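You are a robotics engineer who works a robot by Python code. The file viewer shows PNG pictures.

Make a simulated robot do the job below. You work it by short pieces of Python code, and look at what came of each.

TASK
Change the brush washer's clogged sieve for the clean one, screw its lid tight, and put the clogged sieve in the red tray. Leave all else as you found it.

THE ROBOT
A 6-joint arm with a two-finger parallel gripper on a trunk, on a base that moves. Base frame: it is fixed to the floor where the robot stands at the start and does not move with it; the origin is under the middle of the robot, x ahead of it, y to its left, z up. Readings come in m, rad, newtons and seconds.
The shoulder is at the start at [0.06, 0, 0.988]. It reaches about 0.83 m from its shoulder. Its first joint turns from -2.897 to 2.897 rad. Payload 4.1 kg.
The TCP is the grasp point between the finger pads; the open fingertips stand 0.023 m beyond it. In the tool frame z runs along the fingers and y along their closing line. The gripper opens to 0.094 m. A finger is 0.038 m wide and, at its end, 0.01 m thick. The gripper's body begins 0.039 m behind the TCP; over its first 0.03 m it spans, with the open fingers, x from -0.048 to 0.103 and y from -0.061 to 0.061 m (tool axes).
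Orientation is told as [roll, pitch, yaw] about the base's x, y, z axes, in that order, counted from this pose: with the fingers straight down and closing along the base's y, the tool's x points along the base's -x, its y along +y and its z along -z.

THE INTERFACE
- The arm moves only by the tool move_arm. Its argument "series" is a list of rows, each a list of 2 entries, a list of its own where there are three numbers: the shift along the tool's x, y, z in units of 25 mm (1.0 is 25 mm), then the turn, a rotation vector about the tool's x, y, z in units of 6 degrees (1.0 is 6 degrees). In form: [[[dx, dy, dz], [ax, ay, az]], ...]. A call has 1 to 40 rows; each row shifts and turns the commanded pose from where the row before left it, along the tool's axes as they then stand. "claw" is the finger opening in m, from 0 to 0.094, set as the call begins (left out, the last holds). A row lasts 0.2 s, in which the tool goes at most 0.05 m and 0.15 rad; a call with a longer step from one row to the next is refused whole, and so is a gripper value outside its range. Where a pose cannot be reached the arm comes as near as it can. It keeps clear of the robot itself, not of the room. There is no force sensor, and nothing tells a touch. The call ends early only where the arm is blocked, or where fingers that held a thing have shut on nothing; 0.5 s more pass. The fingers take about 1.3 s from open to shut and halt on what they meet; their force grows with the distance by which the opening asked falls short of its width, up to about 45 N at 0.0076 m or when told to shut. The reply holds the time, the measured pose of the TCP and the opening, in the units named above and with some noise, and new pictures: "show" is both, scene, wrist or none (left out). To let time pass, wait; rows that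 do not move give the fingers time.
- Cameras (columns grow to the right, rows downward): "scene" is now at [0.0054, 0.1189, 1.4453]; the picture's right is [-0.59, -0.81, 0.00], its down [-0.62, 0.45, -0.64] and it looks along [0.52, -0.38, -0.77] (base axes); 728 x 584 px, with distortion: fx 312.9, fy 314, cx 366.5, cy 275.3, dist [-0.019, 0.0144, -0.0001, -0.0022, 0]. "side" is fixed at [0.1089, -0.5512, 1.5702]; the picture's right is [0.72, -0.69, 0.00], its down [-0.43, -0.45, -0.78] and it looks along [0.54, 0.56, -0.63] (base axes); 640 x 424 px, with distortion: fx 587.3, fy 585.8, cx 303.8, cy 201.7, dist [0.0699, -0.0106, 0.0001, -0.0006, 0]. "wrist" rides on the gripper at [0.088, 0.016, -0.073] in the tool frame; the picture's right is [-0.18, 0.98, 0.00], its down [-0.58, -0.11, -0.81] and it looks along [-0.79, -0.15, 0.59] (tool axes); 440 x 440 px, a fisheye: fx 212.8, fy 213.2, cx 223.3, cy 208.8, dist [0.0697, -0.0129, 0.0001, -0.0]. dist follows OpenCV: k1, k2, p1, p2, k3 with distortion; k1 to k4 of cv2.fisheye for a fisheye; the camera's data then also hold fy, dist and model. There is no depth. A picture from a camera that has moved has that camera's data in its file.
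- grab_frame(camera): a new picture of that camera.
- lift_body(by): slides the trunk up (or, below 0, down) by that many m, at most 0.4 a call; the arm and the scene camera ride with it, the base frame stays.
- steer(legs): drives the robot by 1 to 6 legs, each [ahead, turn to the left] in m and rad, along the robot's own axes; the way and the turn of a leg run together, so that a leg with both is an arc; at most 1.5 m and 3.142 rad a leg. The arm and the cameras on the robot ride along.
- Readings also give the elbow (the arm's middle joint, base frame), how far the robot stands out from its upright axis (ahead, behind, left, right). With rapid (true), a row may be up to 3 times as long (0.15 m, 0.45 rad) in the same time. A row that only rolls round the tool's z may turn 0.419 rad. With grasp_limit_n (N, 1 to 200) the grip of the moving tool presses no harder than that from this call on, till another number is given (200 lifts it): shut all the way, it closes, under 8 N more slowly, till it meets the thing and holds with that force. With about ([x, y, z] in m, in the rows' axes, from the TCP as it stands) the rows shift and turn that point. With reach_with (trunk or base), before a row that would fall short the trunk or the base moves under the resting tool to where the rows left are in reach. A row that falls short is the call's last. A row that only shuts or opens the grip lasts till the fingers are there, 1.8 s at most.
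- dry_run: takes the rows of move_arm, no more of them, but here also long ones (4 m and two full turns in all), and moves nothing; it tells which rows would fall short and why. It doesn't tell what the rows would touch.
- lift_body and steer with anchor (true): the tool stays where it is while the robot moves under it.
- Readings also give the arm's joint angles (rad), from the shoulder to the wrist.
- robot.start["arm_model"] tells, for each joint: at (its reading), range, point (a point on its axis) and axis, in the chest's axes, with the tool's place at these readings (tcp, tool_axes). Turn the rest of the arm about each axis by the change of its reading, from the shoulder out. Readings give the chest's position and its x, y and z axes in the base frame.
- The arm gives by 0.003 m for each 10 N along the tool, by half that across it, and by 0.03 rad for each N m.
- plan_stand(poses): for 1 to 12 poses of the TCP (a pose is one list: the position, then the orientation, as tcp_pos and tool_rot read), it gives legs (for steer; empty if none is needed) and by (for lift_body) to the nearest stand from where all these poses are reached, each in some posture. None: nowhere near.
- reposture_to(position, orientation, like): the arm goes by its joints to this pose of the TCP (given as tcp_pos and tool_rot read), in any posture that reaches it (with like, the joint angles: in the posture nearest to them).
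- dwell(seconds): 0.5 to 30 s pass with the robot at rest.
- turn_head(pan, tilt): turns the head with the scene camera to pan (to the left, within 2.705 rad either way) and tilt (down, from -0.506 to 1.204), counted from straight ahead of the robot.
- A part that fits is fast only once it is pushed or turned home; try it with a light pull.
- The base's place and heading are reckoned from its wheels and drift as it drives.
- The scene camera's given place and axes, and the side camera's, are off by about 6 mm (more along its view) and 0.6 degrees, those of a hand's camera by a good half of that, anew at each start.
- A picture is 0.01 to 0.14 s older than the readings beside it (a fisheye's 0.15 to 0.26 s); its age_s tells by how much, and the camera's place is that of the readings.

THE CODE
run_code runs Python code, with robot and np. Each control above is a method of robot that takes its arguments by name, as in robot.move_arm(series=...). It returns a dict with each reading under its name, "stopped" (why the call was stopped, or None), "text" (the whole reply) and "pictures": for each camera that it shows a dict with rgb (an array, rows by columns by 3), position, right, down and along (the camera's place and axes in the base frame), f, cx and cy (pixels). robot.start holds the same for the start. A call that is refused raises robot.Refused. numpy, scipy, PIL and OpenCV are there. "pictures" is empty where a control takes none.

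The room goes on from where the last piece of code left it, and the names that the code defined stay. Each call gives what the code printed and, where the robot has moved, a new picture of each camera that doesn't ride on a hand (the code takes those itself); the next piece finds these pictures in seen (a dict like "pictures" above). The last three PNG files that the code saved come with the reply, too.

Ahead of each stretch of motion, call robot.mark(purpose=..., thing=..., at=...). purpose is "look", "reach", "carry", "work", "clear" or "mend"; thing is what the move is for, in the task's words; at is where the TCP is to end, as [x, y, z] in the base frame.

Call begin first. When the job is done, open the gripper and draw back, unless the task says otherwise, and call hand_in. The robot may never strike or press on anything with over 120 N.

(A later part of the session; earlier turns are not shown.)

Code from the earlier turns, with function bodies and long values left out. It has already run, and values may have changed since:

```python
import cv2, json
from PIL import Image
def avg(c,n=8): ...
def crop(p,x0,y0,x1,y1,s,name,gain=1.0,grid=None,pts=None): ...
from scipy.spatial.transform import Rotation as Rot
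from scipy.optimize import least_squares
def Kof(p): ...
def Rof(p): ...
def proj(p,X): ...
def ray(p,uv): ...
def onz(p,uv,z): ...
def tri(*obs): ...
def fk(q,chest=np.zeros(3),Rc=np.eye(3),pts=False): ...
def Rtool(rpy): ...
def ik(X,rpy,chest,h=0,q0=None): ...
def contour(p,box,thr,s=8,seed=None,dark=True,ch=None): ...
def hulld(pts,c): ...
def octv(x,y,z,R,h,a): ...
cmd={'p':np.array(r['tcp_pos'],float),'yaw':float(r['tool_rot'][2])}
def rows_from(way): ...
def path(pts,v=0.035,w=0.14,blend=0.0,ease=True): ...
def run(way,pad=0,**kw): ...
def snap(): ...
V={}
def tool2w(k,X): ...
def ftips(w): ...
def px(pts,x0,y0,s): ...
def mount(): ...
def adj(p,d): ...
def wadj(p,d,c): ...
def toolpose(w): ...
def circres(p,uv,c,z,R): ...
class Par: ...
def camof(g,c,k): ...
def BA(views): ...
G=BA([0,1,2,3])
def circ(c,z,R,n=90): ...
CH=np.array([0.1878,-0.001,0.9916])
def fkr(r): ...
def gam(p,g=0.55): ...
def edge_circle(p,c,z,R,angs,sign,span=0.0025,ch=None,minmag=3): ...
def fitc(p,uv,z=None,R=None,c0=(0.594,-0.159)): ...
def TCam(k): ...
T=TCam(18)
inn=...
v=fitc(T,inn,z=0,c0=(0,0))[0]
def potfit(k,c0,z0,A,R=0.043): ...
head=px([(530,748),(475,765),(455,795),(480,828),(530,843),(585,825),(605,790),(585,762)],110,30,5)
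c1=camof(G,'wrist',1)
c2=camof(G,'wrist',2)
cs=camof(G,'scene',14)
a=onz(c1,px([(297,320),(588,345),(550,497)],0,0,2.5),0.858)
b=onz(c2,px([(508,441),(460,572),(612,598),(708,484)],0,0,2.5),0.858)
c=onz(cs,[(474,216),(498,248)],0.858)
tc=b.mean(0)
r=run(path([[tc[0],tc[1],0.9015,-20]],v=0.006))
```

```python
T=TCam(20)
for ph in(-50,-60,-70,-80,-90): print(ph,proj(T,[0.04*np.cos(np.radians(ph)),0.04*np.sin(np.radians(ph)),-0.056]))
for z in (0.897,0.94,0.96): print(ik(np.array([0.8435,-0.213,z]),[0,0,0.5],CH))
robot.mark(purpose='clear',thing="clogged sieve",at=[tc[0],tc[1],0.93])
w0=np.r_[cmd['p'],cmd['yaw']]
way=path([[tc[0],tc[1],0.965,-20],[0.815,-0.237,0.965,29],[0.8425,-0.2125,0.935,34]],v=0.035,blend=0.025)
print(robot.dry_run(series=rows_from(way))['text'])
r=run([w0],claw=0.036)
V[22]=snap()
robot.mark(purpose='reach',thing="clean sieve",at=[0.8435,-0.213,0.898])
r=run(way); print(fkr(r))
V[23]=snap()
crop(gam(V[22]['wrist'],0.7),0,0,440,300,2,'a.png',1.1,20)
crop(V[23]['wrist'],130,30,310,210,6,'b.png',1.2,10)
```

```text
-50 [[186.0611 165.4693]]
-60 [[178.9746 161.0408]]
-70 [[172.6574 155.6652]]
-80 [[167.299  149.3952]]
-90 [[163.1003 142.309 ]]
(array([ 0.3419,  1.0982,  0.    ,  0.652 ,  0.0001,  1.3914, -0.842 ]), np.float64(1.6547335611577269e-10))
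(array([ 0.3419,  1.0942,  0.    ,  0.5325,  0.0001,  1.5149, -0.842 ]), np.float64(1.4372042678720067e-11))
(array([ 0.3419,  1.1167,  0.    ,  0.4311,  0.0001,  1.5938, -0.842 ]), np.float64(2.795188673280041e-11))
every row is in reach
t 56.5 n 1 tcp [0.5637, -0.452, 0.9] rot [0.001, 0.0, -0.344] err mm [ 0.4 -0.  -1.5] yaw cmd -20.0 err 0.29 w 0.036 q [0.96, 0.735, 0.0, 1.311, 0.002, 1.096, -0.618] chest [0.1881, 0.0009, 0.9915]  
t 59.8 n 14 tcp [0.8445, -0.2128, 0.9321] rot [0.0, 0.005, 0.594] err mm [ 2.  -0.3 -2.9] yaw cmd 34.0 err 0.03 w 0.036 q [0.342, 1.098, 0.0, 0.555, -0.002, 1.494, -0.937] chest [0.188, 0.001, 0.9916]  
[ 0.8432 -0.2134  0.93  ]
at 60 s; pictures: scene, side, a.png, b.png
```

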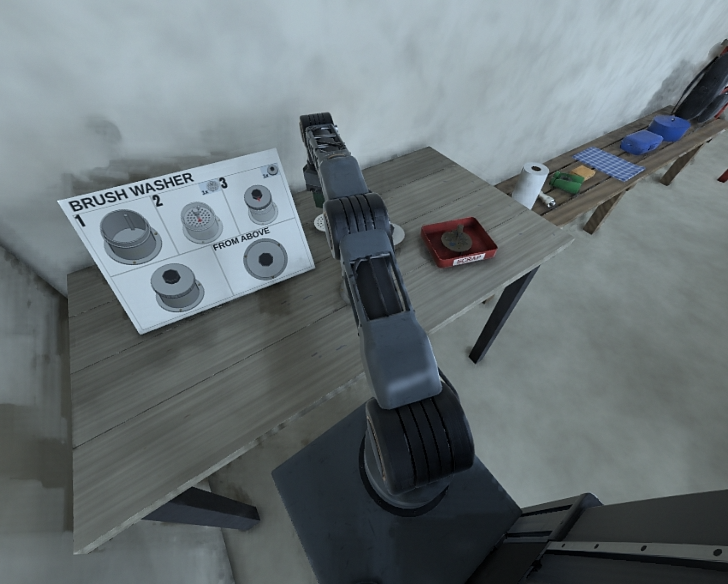

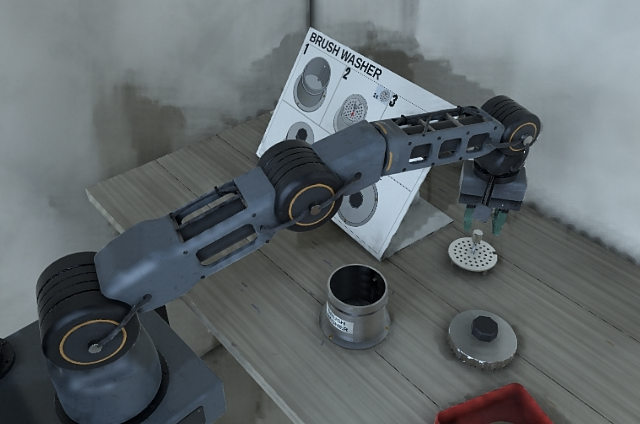

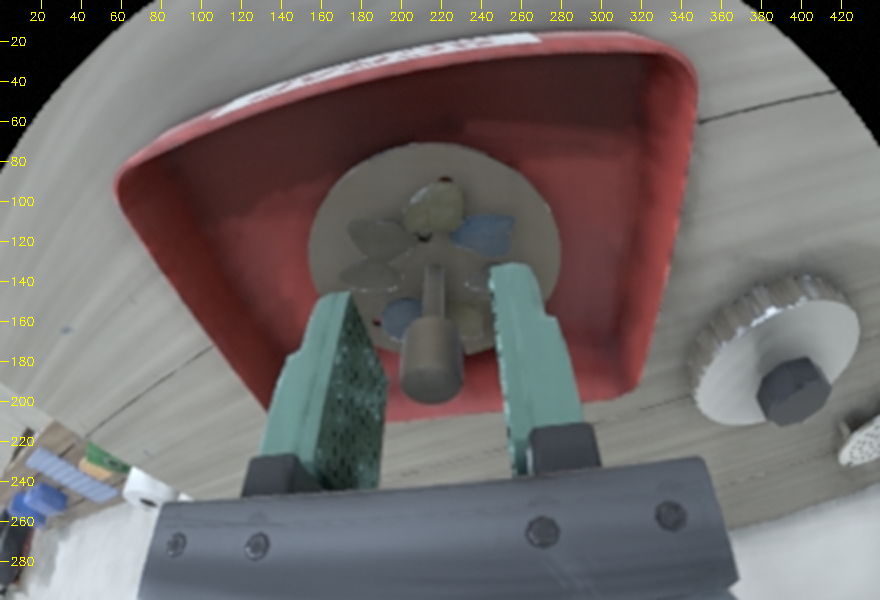

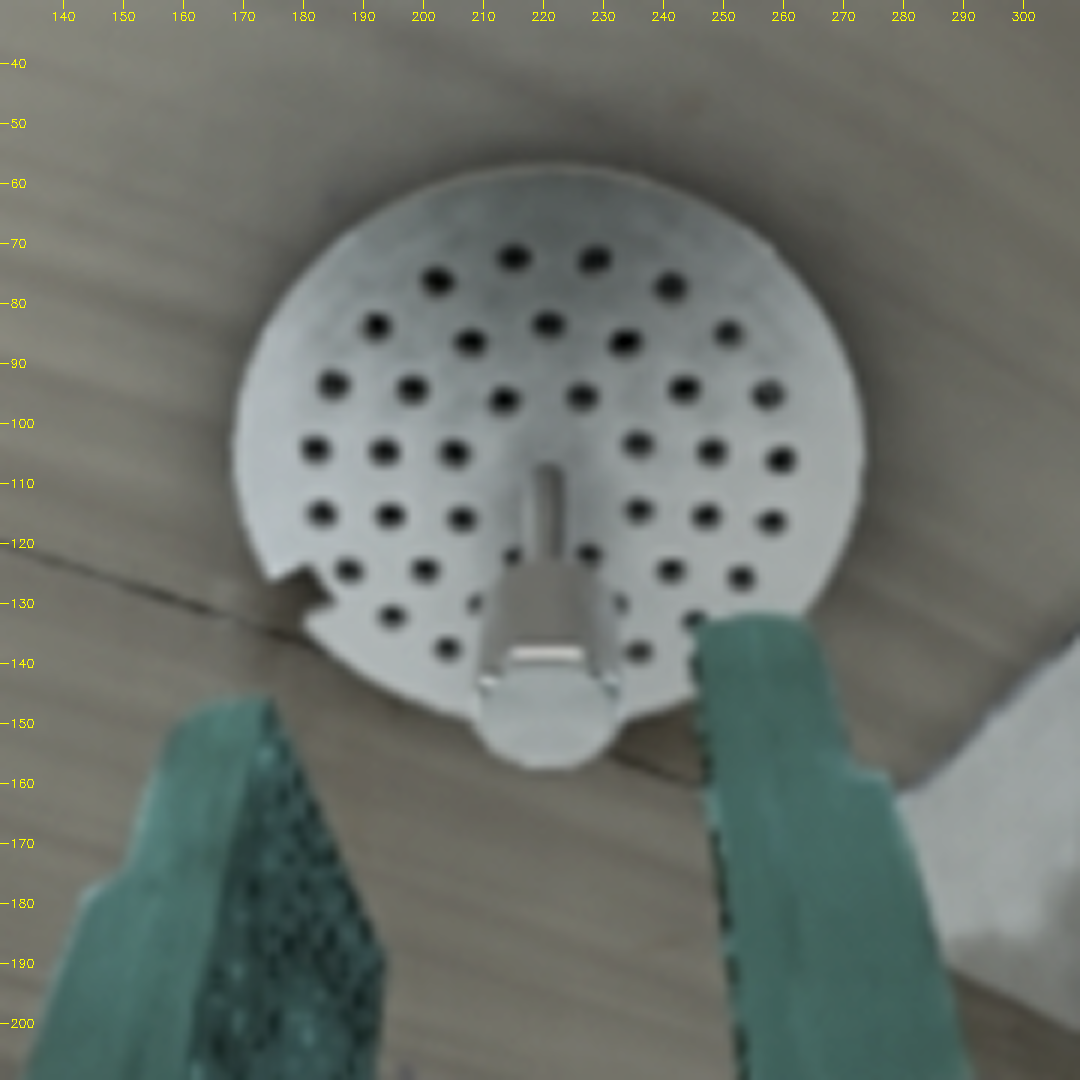

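```python
def discfit(k,c0,z0,A,R=0.0418,sign=-1,span=0.0015):
    T=TCam(k); v=np.r_[c0,z0]
    for it in range(2):
        e=edge_circle(T,v,v[2],R,A,sign,span,minmag=2)
        s=least_squares(lambda v:circres(T,e,v[:2],v[2],R),v,loss='soft_l1',f_scale=0.3,x_scale=1e-3); v=s.x
    return v,round(float(np.median(abs(s.fun))),2),len(e)
T=TCam(23)
d=px([(550,165),(400,200),(290,295),(233,440),(262,565),(330,655),(440,712),(660,710),(830,570),(865,440),(810,290),(700,195)],130,30,6)
s=least_squares(lambda v:circres(T,d,v[:2],v[2],0.0418),[0,0,-0.09],x_scale=1e-3);print(s.x)
v,*q=discfit(23,s.x[:2],s.x[2],np.r_[np.arange(65,270,3),np.arange(-65,-30,3),np.arange(10,25,3)]);print(v,q)
N=px([(270,582),(310,563),(336,604),(303,622)],130,30,6); X=onz(T,N,v[2])[:,:2]-v[:2]; print(np.linalg.norm(X,axis=1),np.degrees(np.arctan2(X[:,1],X[:,0])),np.linalg.norm(X[0]-X[3]),np.linalg.norm(X[1]-X[2]))
head=px([(548,662),(495,678),(474,715),(495,752),(548,769),(600,752),(622,712),(600,676)],130,30,6)
for dz in(0.05,0.052,0.054): print('head',dz,fitc(T,head,z=v[2]+dz,c0=(0,0)))
from scipy.ndimage import label, center_of_mass, median_filter
def topview(k,v,half=0.055,n=880,T=None):
    T=TCam(k) if T is None else T; a=np.linspace(-half,half,n); Y,Xx=np.meshgrid(a,a)
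    uv=proj(T,np.c_[v[0]+Xx.ravel(),v[1]+Y.ravel(),np.full(n*n,v[2])]).reshape(n,n,2).astype(np.float32)
    return cv2.remap(T['rgbf'].astype(np.float32),uv[...,0],uv[...,1],cv2.INTER_CUBIC)
def holes(k,v):
    T=TCam(k); g=T['rgbf'].mean(2); bg=median_filter(g,13); dd=(bg-g)/np.maximum(bg,1); L,n=label(dd>0.25); out=[]
    for i in range(1,n+1):
        m=L==i
        if 8<m.sum()<60 and dd[m].max()>0.45:
            y,x=center_of_mass(np.where(m,dd-0.25,0)); X=onz(T,(x,y),v[2])[:2]-v[:2]
            if np.linalg.norm(X)<0.034: out.append([np.linalg.norm(X),np.degrees(np.arctan2(X[1],X[0])),x,y])
    return np.array(sorted(out,key=lambda o:(round(o[0]/0.009-0.4),o[1])))
H=holes(23,v);print(H)
Image.fromarray(np.clip(topview(23,v)*1.3,0,255).astype(np.uint8)).save('a.png')
```

```text
[-0.0004  0.0026 -0.0864]
[-0.0002  0.0025 -0.087 ] [0.28, 86]
[0.042  0.0353 0.0357 0.0417] [-80.3177 -81.1668 -68.957  -69.333 ] 0.008015406091171986 0.007567197132017138
head 0.05 (array([0.0002, 0.0027, 0.0074]), 0.18, 8)
head 0.052 (array([-0.0013,  0.003 ,  0.0072]), 0.18, 8)
head 0.054 (array([-0.0029,  0.0034,  0.0071]), 0.18, 8)
[[   0.013  -165.9507  213.6001   96.2703]
 [   0.0129 -120.6589  205.305   105.0581]
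 [   0.0129  -75.1514  206.524   116.0464]
 [   0.0126   15.5457  227.7984  121.8949]
 [   0.0129   59.8802  236.0815  114.549 ]
 [   0.0129  104.9588  235.9653  103.5526]
 [   0.0131  149.8862  226.5675   95.6217]
 [   0.022  -165.5984  208.0389   86.5505]
 [   0.0218 -139.5278  198.2674   94.4472]
 [   0.0217 -113.7013  193.6804  104.8403]
 [   0.0218  -88.1847  194.5853  115.439 ]
 [   0.0219  -62.4287  200.4294  124.4885]
 [   0.0218   40.1193  241.3856  124.5858]
 [   0.0218   66.0539  247.2775  115.5287]
 [   0.0217   91.8123  248.1698  104.8348]
 [   0.0219  117.5507  243.6395   94.3956]
 [   0.022   143.4997  233.7793   86.5615]
 [   0.0221  168.7718  220.9917   83.648 ]
 [   0.0308 -165.8544  202.4895   76.4101]
 [   0.0305 -147.9075  192.348    83.9617]
 [   0.0307 -129.3837  185.0743   93.7184]
 [   0.0308 -111.3961  182.1343  104.4111]
 [   0.0308  -93.1435  183.2492  115.1416]
 [   0.0309  -75.2082  187.7105  124.5944]
 [   0.0309  -57.3177  194.931   132.2464]
 [   0.0309  -39.5013  204.1421  137.5967]
 [   0.0308   14.401   236.0689  138.1591]
 [   0.0305   32.2057  245.2861  133.0992]
 [   0.0307   50.4833  253.1498  125.8554]
 [   0.0307   68.7558  258.2027  116.5292]
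 [   0.0307   86.4405  259.7298  106.2572]
 [   0.0307  104.4375  257.4987   95.4842]
 [   0.0306  123.1906  250.8911   85.1768]
 [   0.0309  140.7209  241.3648   77.3489]
 [   0.031   158.6922  228.722    72.81  ]
 [   0.031   176.3447  215.2281   72.4861]]
at 60 s; pictures: a.png
```

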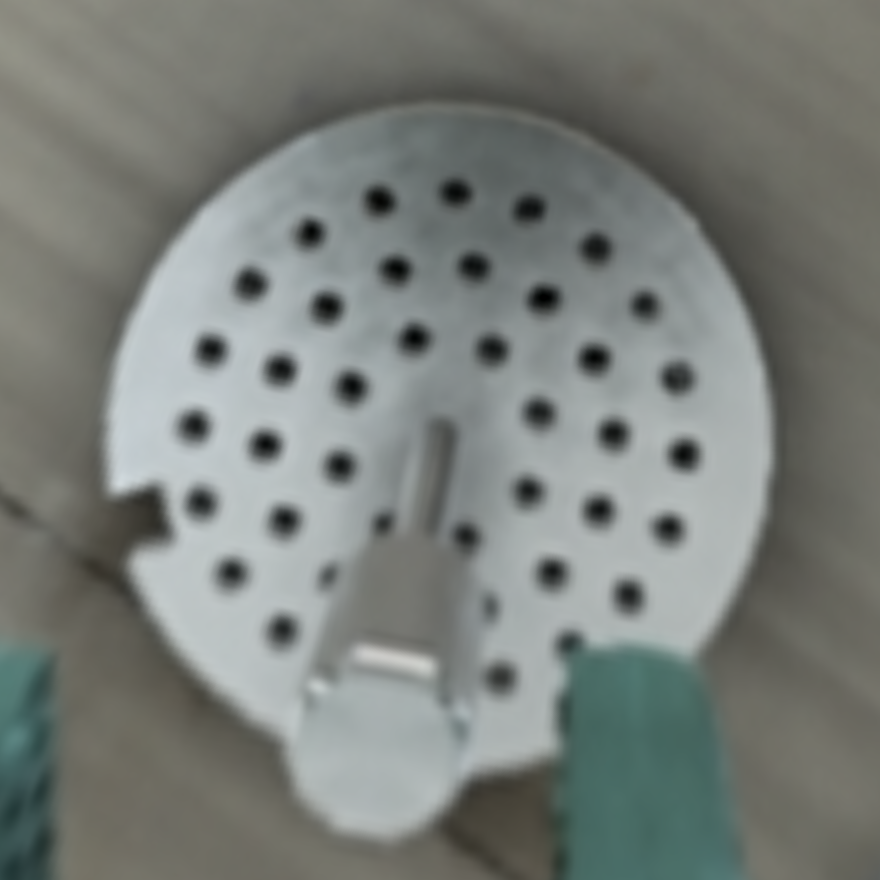

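```python
V[23]['wrist']=avg('wrist',24); V[23]['side']=avg('side',24)
v23=v.copy()
a=topview(23,[v[0],v[1],v[2]+0.051],half=0.016,n=600)
b=topview(17,[-0.0024,0.0017,-0.049],half=0.016,n=600)
c=topview(18,[-0.0013,0.0006,-0.003],half=0.016,n=600)
d=topview(22,[-0.0013,0.0003,-0.003],half=0.016,n=600)
def nrm(a): lo,hi=np.percentile(a[150:450,150:450],[0.5,99.5]); return np.clip((a-lo)/(hi-lo)*220+20,0,255).astype(np.uint8)
Image.fromarray(np.vstack([np.hstack([nrm(a),nrm(b)]),np.hstack([nrm(c),nrm(d)])])).save('a.png')
crop(V[23]['wrist']['rgbf'],200,112,242,164,20,'b.png',1.3,10)
crop(V[23]['side']['rgbf'],465,222,490,250,30,'c.png',1.3,10)
```

```text
at 60 s; pictures: a.png, b.png, c.png
```

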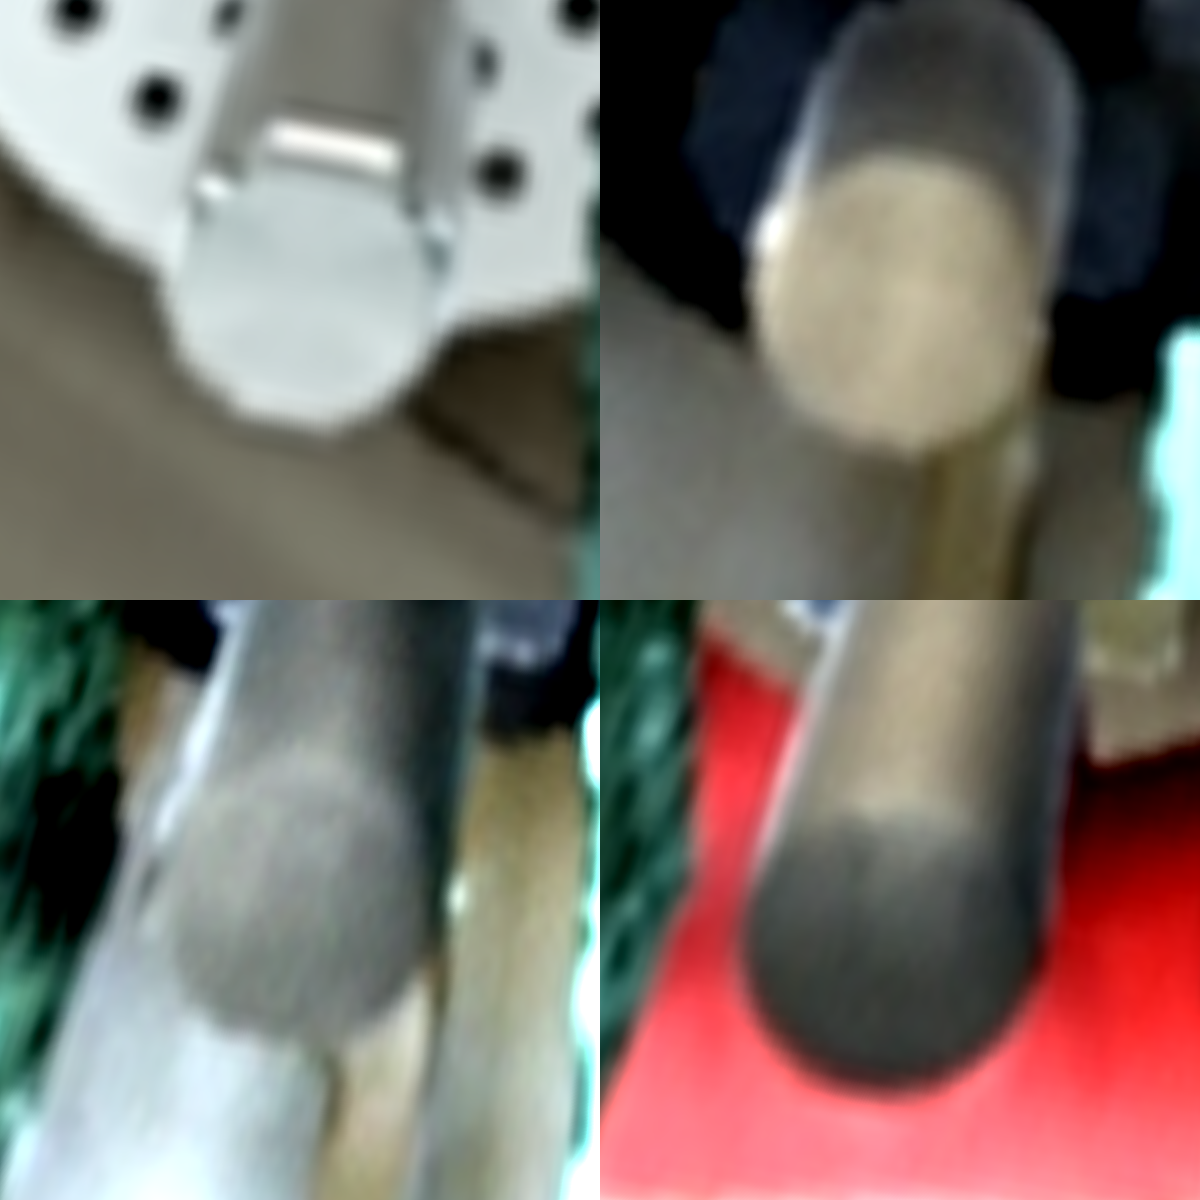

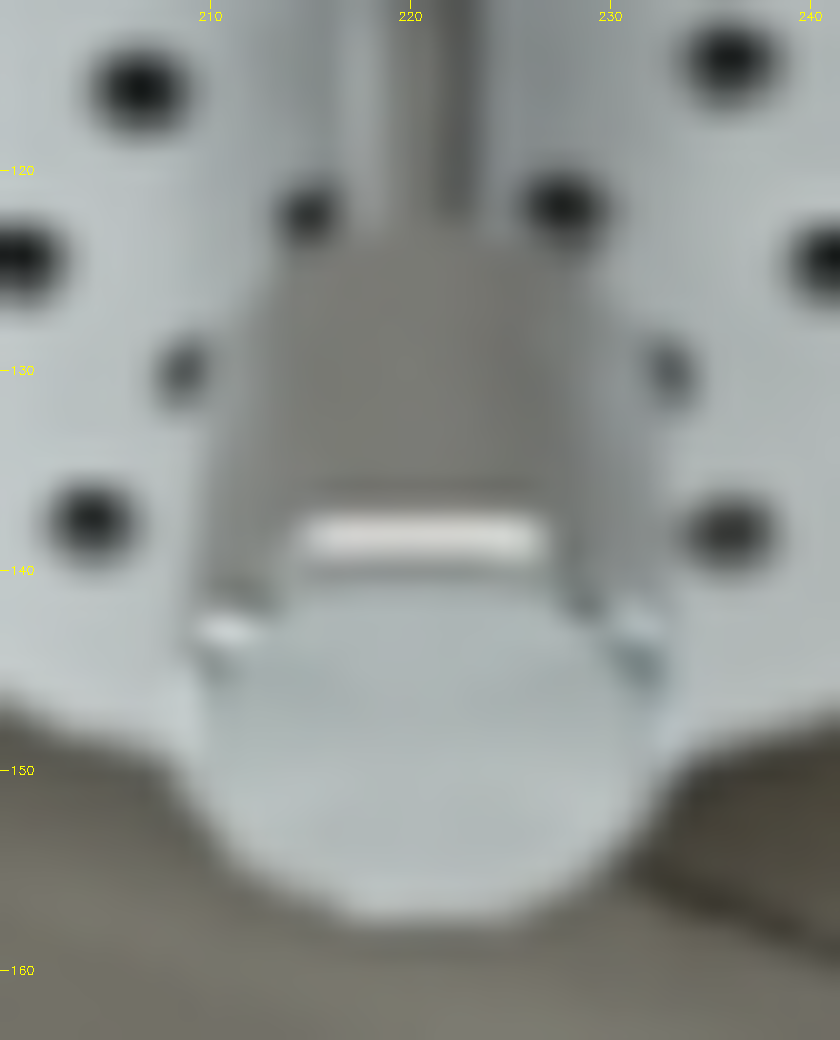

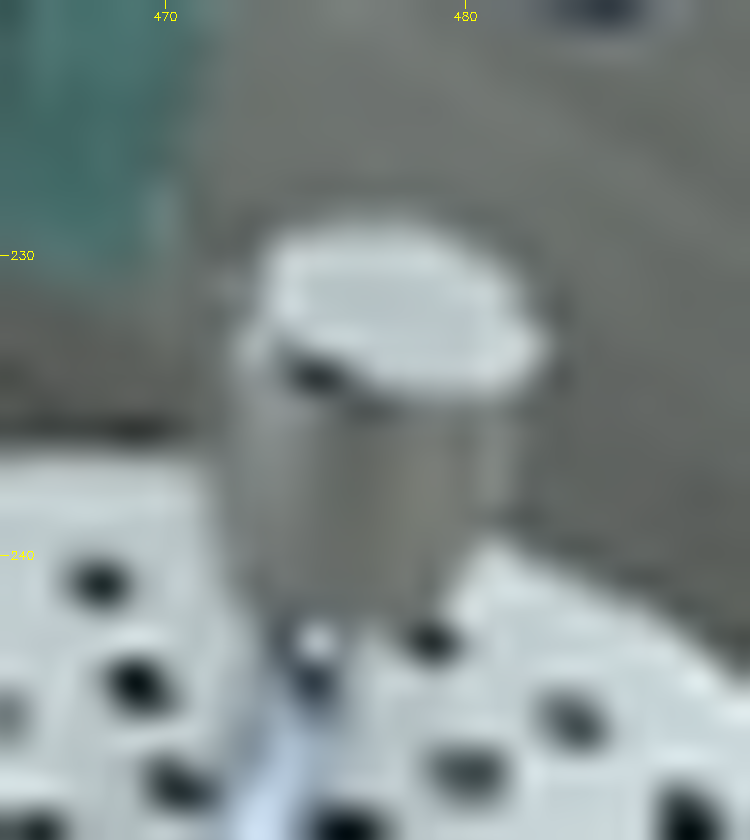

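```python
print('old in grip',discfit(21,(-0.001,0),-0.055,np.arange(65,285,3),sign=-1), discfit(22,(-0.001,0),-0.055,np.arange(80,270,3),sign=-1))
r=run(path([[0.8411,-0.2108,0.918,44],[0.8411,-0.2108,0.9005,48.7]],v=0.014)); print(fkr(r))
V[24]=snap()
def holemodel():
    M=[]
    for R,n in((0.0129,8),(0.02185,14),(0.0308,20)):
        t=np.radians(-90+np.arange(n)*360/n); M+=list(np.c_[R*np.cos(t),R*np.sin(t),np.zeros(n)])
    return np.array(M)   # notch along +x
HM=holemodel()
def sievepose(k,v,phi,tilt=False):
    T=TCam(k); H=holes(k,v); uv=H[:,2:]
    def mdl(x): return HM@Rot.from_euler('zxy',[x[3],*(x[4:6] if tilt else (0,0))]).as_matrix().T+x[:3]
    x=np.r_[v,np.radians(phi),0,0][:6 if tilt else 4]
    for it in range(2):
        pr=proj(T,mdl(x)); idx=np.linalg.norm(uv[:,None]-pr[None],axis=2).argmin(1)
        s=least_squares(lambda x:(proj(T,mdl(x)[idx])-uv).ravel(),x,loss='soft_l1',f_scale=0.3,x_scale=[1e-3]*3+[1e-2]*(len(x)-3)); x=s.x
    return x[:3],np.degrees(x[3:]),round(float(np.median(abs(s.fun))),2),len(uv)
print(sievepose(23,v23,-75.3),sievepose(23,v23,-75.3,True))
v,*q=discfit(24,(0,0.0003),-0.0525,np.arange(80,260,3),span=0.0025);print(v,q)
print(sievepose(24,v,-90),sievepose(24,v,-90,True))
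crop(V[24]['wrist'],130,50,310,230,6,'b.png',1.2,10)
```

```text
old in grip (array([-0.0026,  0.0002, -0.0522]), 0.28, 74) (array([-0.0023,  0.0001, -0.0509]), 0.26, 64)
t 61.0 n 4 tcp [0.8399, -0.2116, 0.8997] rot [0.002, 0.005, 0.848] err mm [-1.2 -0.8 -0.8] yaw cmd 48.7 err -0.11 w 0.036 q [0.34, 1.086, 0.0, 0.675, -0.003, 1.384, -1.19] chest [0.1881, 0.001, 0.9915]  
[ 0.8416 -0.2117  0.897 ]
(array([-0.0001,  0.0025, -0.0872]), array([-75.4293]), 0.09, 36) (array([ 0.0001,  0.0025, -0.0875]), array([-75.5448,  -0.6497,  -0.6917]), 0.06, 36)
[-0.0003  0.0003 -0.0547] [0.23, 60]
(array([-0.0007,  0.0004, -0.0526]), array([-90.1477]), 0.2, 32) (array([-0.0003,  0.0003, -0.0532]), array([-90.2937,  -0.7374,  -1.2202]), 0.08, 32)
at 61 s; pictures: scene, side, b.png
```

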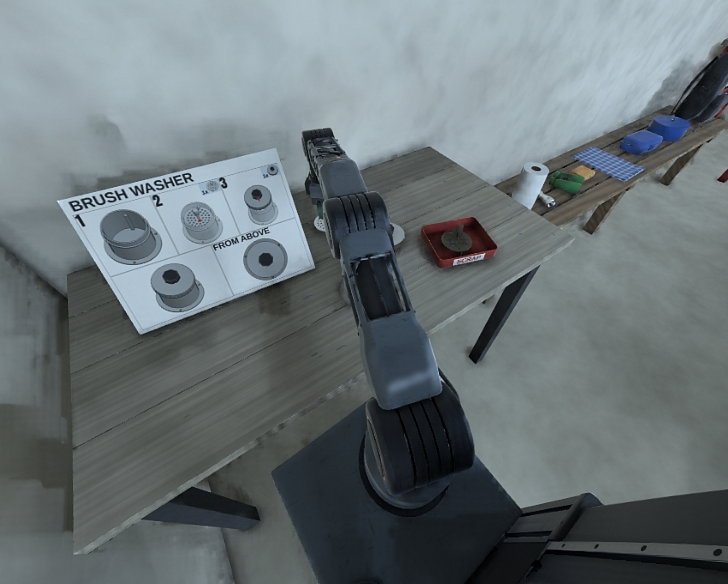

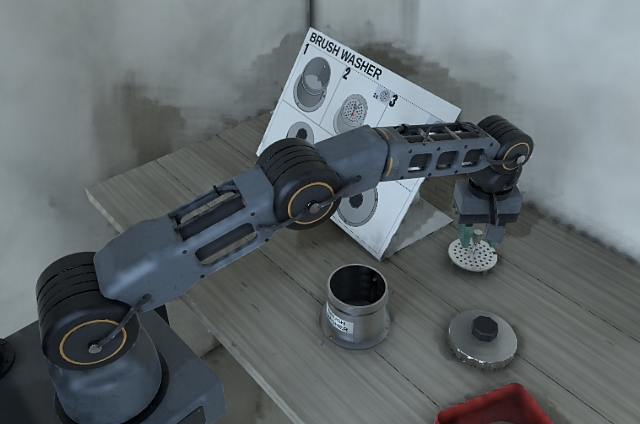

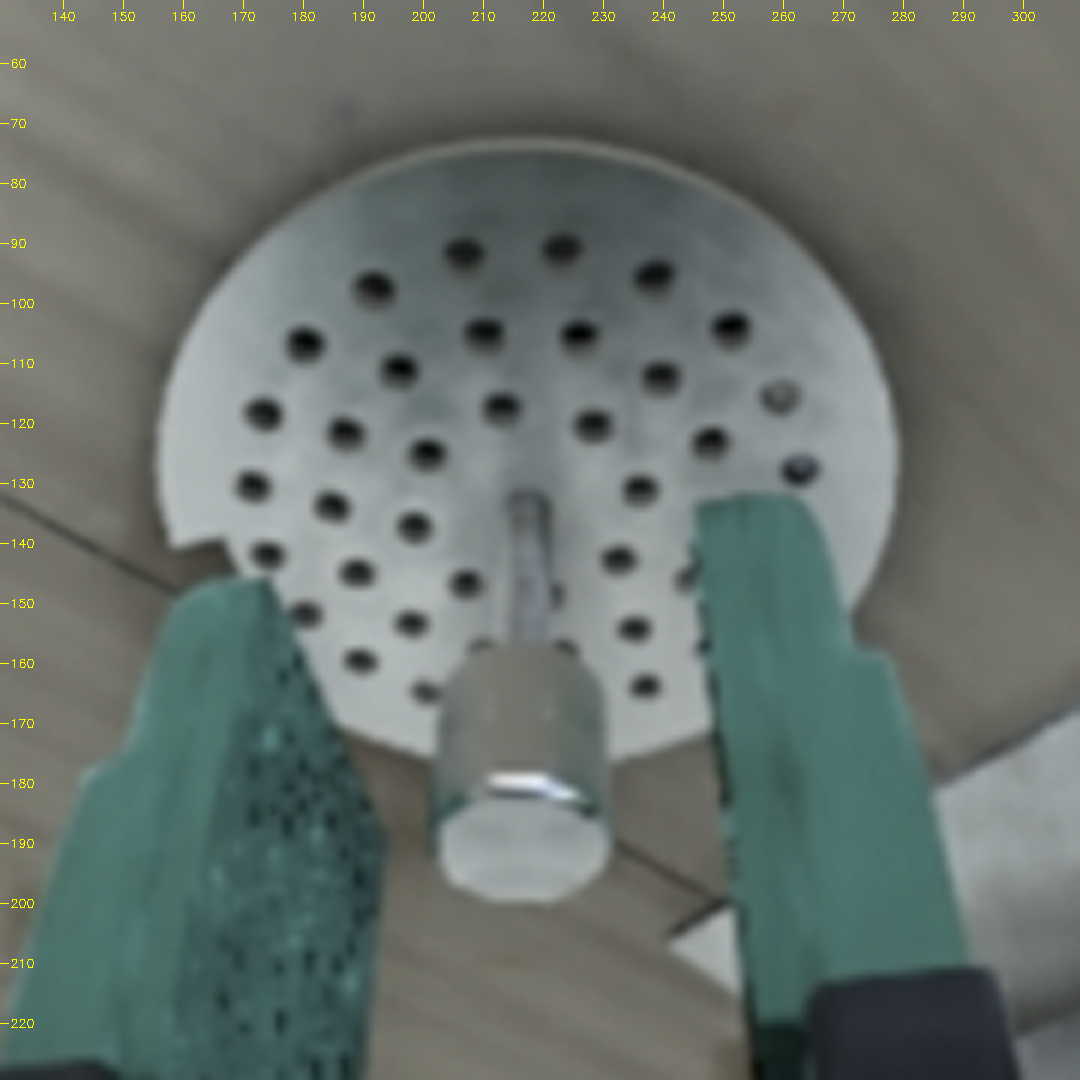

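```python
r=run([],pad=1,claw=0.0); print(fkr(r))
V[25]=snap()
sp=sievepose(25,[-0.0005,0.0003,-0.0528],-90); print(sp,sievepose(25,[-0.0005,0.0003,-0.0528],-90,True))
assert 0.013<r['gripper_width']<0.017 and abs(sp[1][0]+90)<4
yi=-2.9-sp[1][0]
robot.mark(purpose='carry',thing="clean sieve",at=[0.593,-0.158,0.905])
r=run(path([[0.8411,-0.2108,0.93,48.7],[0.73,-0.187,1.015,68],[0.593,-0.158,1.015,yi],[0.593,-0.158,0.995,yi]],v=0.028,blend=0.035)); print(fkr(r))
V[26]=snap()
print(sievepose(26,sp[0],-90),sievepose(26,sp[0],-90,True))
crop(gam(V[26]['wrist'],0.7),130,10,310,210,6,'b.png',1.1,10)
crop(V[26]['side'],305,220,415,360,7,'c.png',1.5,10)
crop(V[26]['scene'],325,220,400,320,9,'a.png',1.5,10)
```

```text
t 62.8 n 1 tcp [0.8401, -0.2114, 0.8993] rot [0.002, 0.005, 0.848] err mm [-1.  -0.6 -1.2] yaw cmd 48.7 err -0.11 w 0.0147 q [0.34, 1.086, 0.0, 0.675, -0.003, 1.382, -1.19] chest [0.1882, 0.001, 0.9915]  
[ 0.842  -0.2118  0.897 ]
(array([-0.0004,  0.0002, -0.053 ]), array([-90.1435]), 0.14, 27) (array([-0.0002,  0.0001, -0.0531]), array([-90.2012,  -0.6399,  -1.3968]), 0.06, 27)
t 65.9 n 13 tcp [0.5955, -0.1596, 0.9942] rot [0.003, -0.003, 1.522] err mm [ 2.5 -1.6 -0.8] yaw cmd 87.2 err -0.04 w 0.0147 q [0.433, 0.106, 0.0, 1.957, 0.002, 1.082, -1.957] chest [0.188, 0.001, 0.9915]  
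[ 0.5951 -0.1613  0.991 ]
(array([-0.0005,  0.0002, -0.0523]), array([-90.2011]), 0.12, 28) (array([-0.0005,  0.0002, -0.0523]), array([-90.2104,   0.0108,   0.1345]), 0.11, 28)
at 66 s; pictures: scene, side, b.png, c.png, a.png
```

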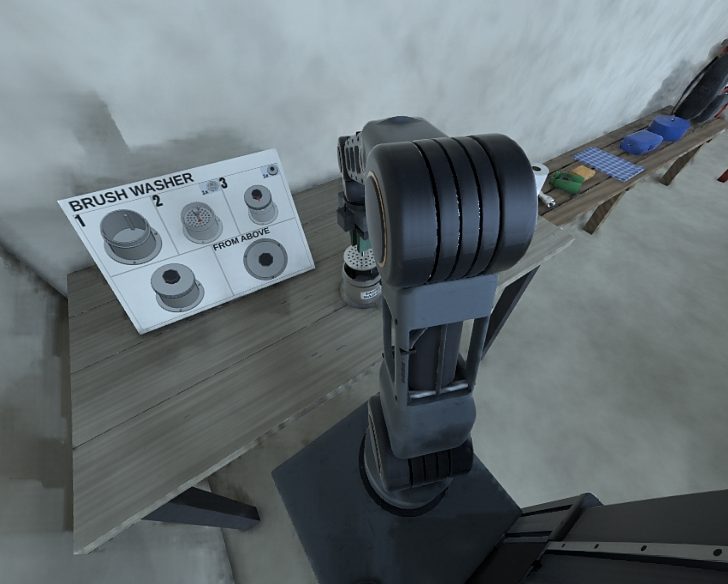

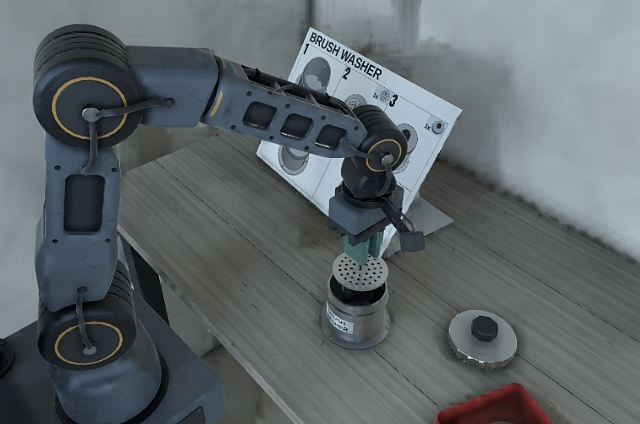

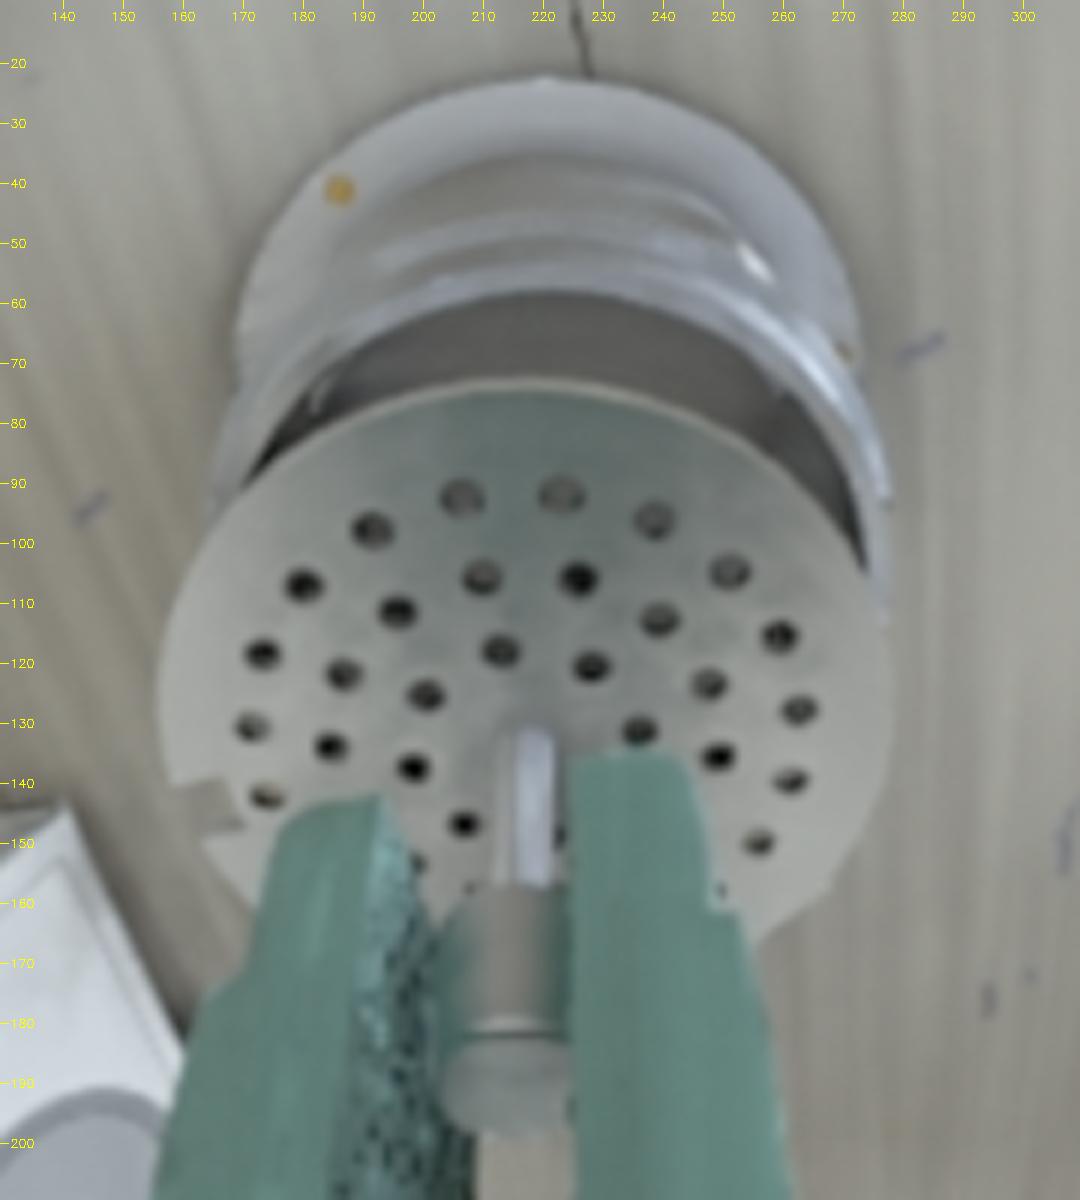

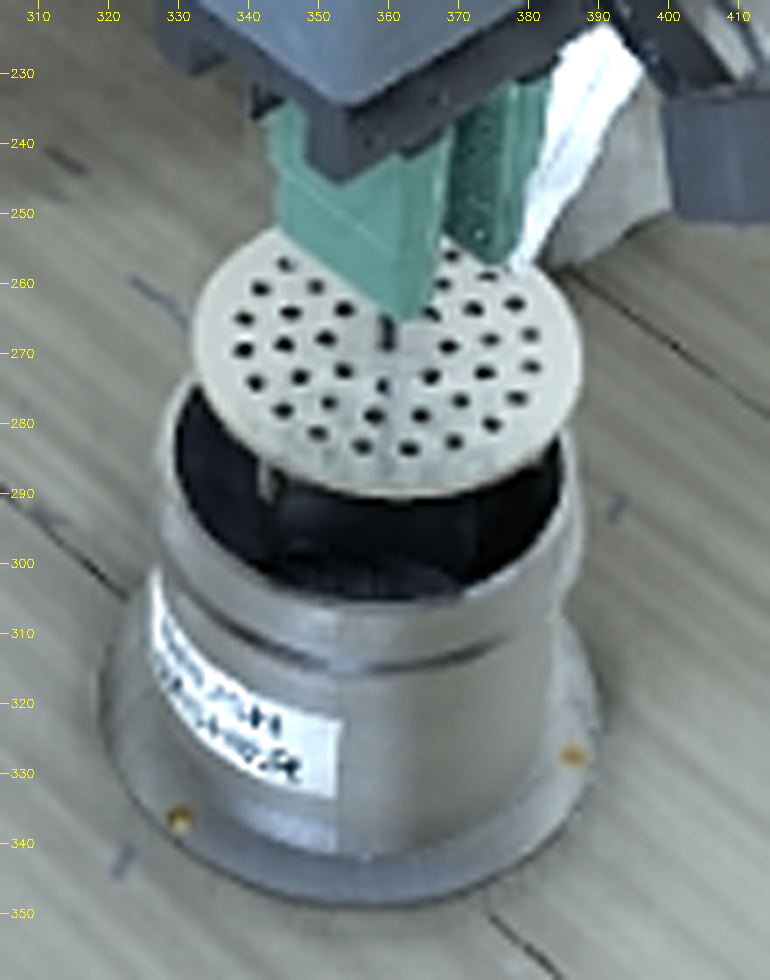

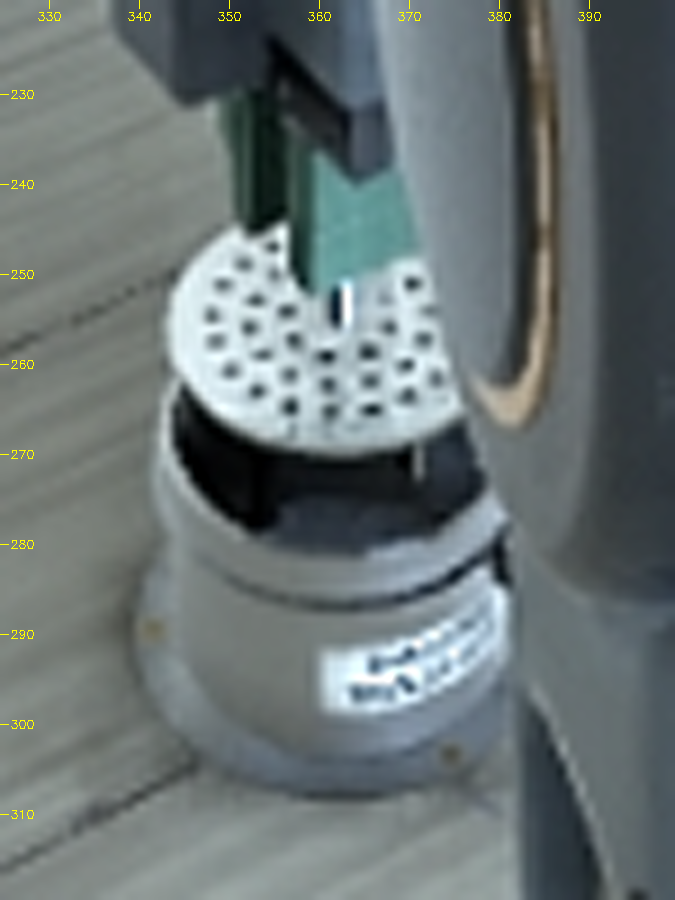

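```python
def potrel(k,c0,A):
    T=TCam(k); z=0.9009-fkr(V[k]['r'])[2]; v=np.array(c0,float)
    for it in range(2):
        e=edge_circle(T,v,z,0.043,A,1,0.0015)
        s=least_squares(lambda v:circres(T,e,v,z,0.043),v,loss='soft_l1',f_scale=0.3,x_scale=1e-3); v=s.x
    return np.r_[v,z],round(float(np.median(abs(s.fun))),2),len(e)
def flangerel(k,c0,A=np.arange(115,265,3)):
    T=TCam(k); z=0.9009-0.082-fkr(V[k]['r'])[2]; v=np.array(c0,float); ch=T['rgbf'][...,2]
    for it in range(2):
        e=edge_circle(T,v,z,0.0586,A,-1,0.0025,ch=ch,minmag=1.5)
        s=least_squares(lambda v:circres(T,e,v,z,0.0586),v,loss='soft_l1',f_scale=0.3,x_scale=1e-3); v=s.x
    return np.r_[v,z],round(float(np.median(abs(s.fun))),2),len(e)
p,*q=potrel(26,(0.002,0.002),np.arange(108,255,3)); print(p,q,potfit(26,p[:2],p[2],np.arange(108,255,3)))
f,*q=flangerel(26,p[:2]);print('flange',f,q)
print('ref 17',potrel(17,(-0.0019,0.0017),np.arange(108,255,3)),flangerel(17,(-0.0019,0.0017)))
T=TCam(26);X=onz(T,px([(339,190)],130,10,6),f[2]+0.0005)[:2]-f[:2];print('screwB',np.degrees(np.arctan2(X[1],X[0]))+60,np.linalg.norm(X))
f17=flangerel(17,(-0.0019,0.0017))[0];T=TCam(17);X=onz(T,px([(466,131)],130,10,6),f17[2]+0.0005)[:2]-f17[:2];print('screwA17',np.degrees(np.arctan2(X[1],X[0]))-180,np.linalg.norm(X))
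X=onz(T,[(223.8,164),(231.9,164),(232,169.7),(224.4,169.7)],-0.046-0.014)[:,:2]-[-0.0019,0.0017];print('rib17',np.degrees(np.arctan2(X[:,1],X[:,0])),np.linalg.norm(X,axis=1),np.linalg.norm(X[0]-X[1]))
def sidepose(k):
    C=camof(G,'side',k); z=0.9032+(-0.0525-(0.9009-fkr(V[k]['r'])[2]))
    g=C['rgbf'].mean(2); bg=median_filter(g,7); dd=(bg-g)/np.maximum(bg,1); L,n=label((dd>0.2)&(bg>70)); uv=[]
    for i in np.unique(L[245:310,330:390])[1:]:
        m=L==i
        if 2<m.sum()<16 and dd[m].max()>0.4:
            y,x=center_of_mass(np.where(m,dd-0.15,0))
            if 0.009<np.linalg.norm(onz(C,(x,y),z)[:2]-[0.595,-0.16])<0.035: uv.append((x,y))
    uv=np.array(uv); mdl=lambda x:HM@Rot.from_euler('z',x[2]).as_matrix().T+[x[0],x[1],z]
    x=np.r_[fkr(V[k]['r'])[:2],-0.05]
    for it in range(3):
        idx=np.linalg.norm(uv[:,None]-proj(C,mdl(x))[None],axis=2).argmin(1)
        s=least_squares(lambda x:(proj(C,mdl(x)[idx])-uv).ravel(),x,loss='soft_l1',f_scale=0.2,x_scale=[1e-3,1e-3,1e-2]); x=s.x
    return x[:2],np.degrees(x[2]),round(float(np.median(abs(s.fun))),2),len(uv)
print('side disc',sidepose(26))
C=camof(G,'side',23); e=edge_circle(C,(0.594,-0.159),0.9032,0.043,np.arange(0,360,3),1,0.002); print('side rim',fitc(C,e,z=0.9032))
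d=p[:2]-[-0.0005,0.0002]; print('world corr',Rot.from_euler('z',cmd['yaw']).apply(np.r_[d,0]))
```

```text
[ 0.0021  0.002  -0.0901] [0.09, 42] (array([ 0.002 ,  0.002 , -0.0898]), 0.1, 43)
flange [ 0.0024  0.0015 -0.1721] [0.06, 49]
ref 17 (array([-0.0019,  0.0018, -0.046 ]), 0.07, 49) (array([-0.0011,  0.0017, -0.128 ]), 0.09, 49)
screwB -90.11271642922114 0.053979731378734214
screwA17 -0.07174068856770077 0.05426921064659394
rib17 [-5.3437  4.8254  2.9009 -5.4706] [0.0358 0.037  0.0433 0.0422] 0.006559208268710077
side disc (array([ 0.5938, -0.1621]), np.float64(-3.4735764851152564), 0.11, 36)
side rim (array([ 0.594 , -0.1588,  0.0428]), 0.07, 120)
world corr [-0.0017  0.0027  0.    ]
at 66 s; pictures: none, as the robot has not moved
```

```python
r=run(path([[0.5914,-0.1554,0.985,yi],[0.5914,-0.1554,0.965,yi]],v=0.012)); print(fkr(r))
V[27]=snap()
sp=sievepose(27,[-0.0005,0.0002,-0.0525],-90);print(sp)
f,*q=flangerel(27,(0,0));print('flange',f,q)
print('side disc',sidepose(27))
crop(gam(V[27]['wrist'],0.7),130,10,310,210,6,'b.png',1.1,10)
crop(V[27]['side'],315,245,400,330,11,'c.png',1.5,10)
crop(V[27]['scene'],330,240,390,300,14,'a.png',1.5,10)
```

```text
t 67.0 n 4 tcp [0.5943, -0.1578, 0.964] rot [0.001, -0.003, 1.522] err mm [ 2.9 -2.4 -1. ] yaw cmd 87.2 err -0.04 w 0.0147 q [0.428, 0.133, 0.0, 2.019, 0.002, 0.993, -1.951] chest [0.1882, 0.0009, 0.9915]  
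[ 0.592  -0.1578  0.9616]
(array([-0.0001,  0.0001, -0.0529]), array([-90.1125]), 0.06, 28)
flange [-0.0014 -0.0015 -0.1427] [0.05, 49]
side disc (array([ 0.5913, -0.1581]), np.float64(-3.6732265599789544), 0.08, 36)
at 67 s; pictures: scene, side, b.png, c.png, a.png
```

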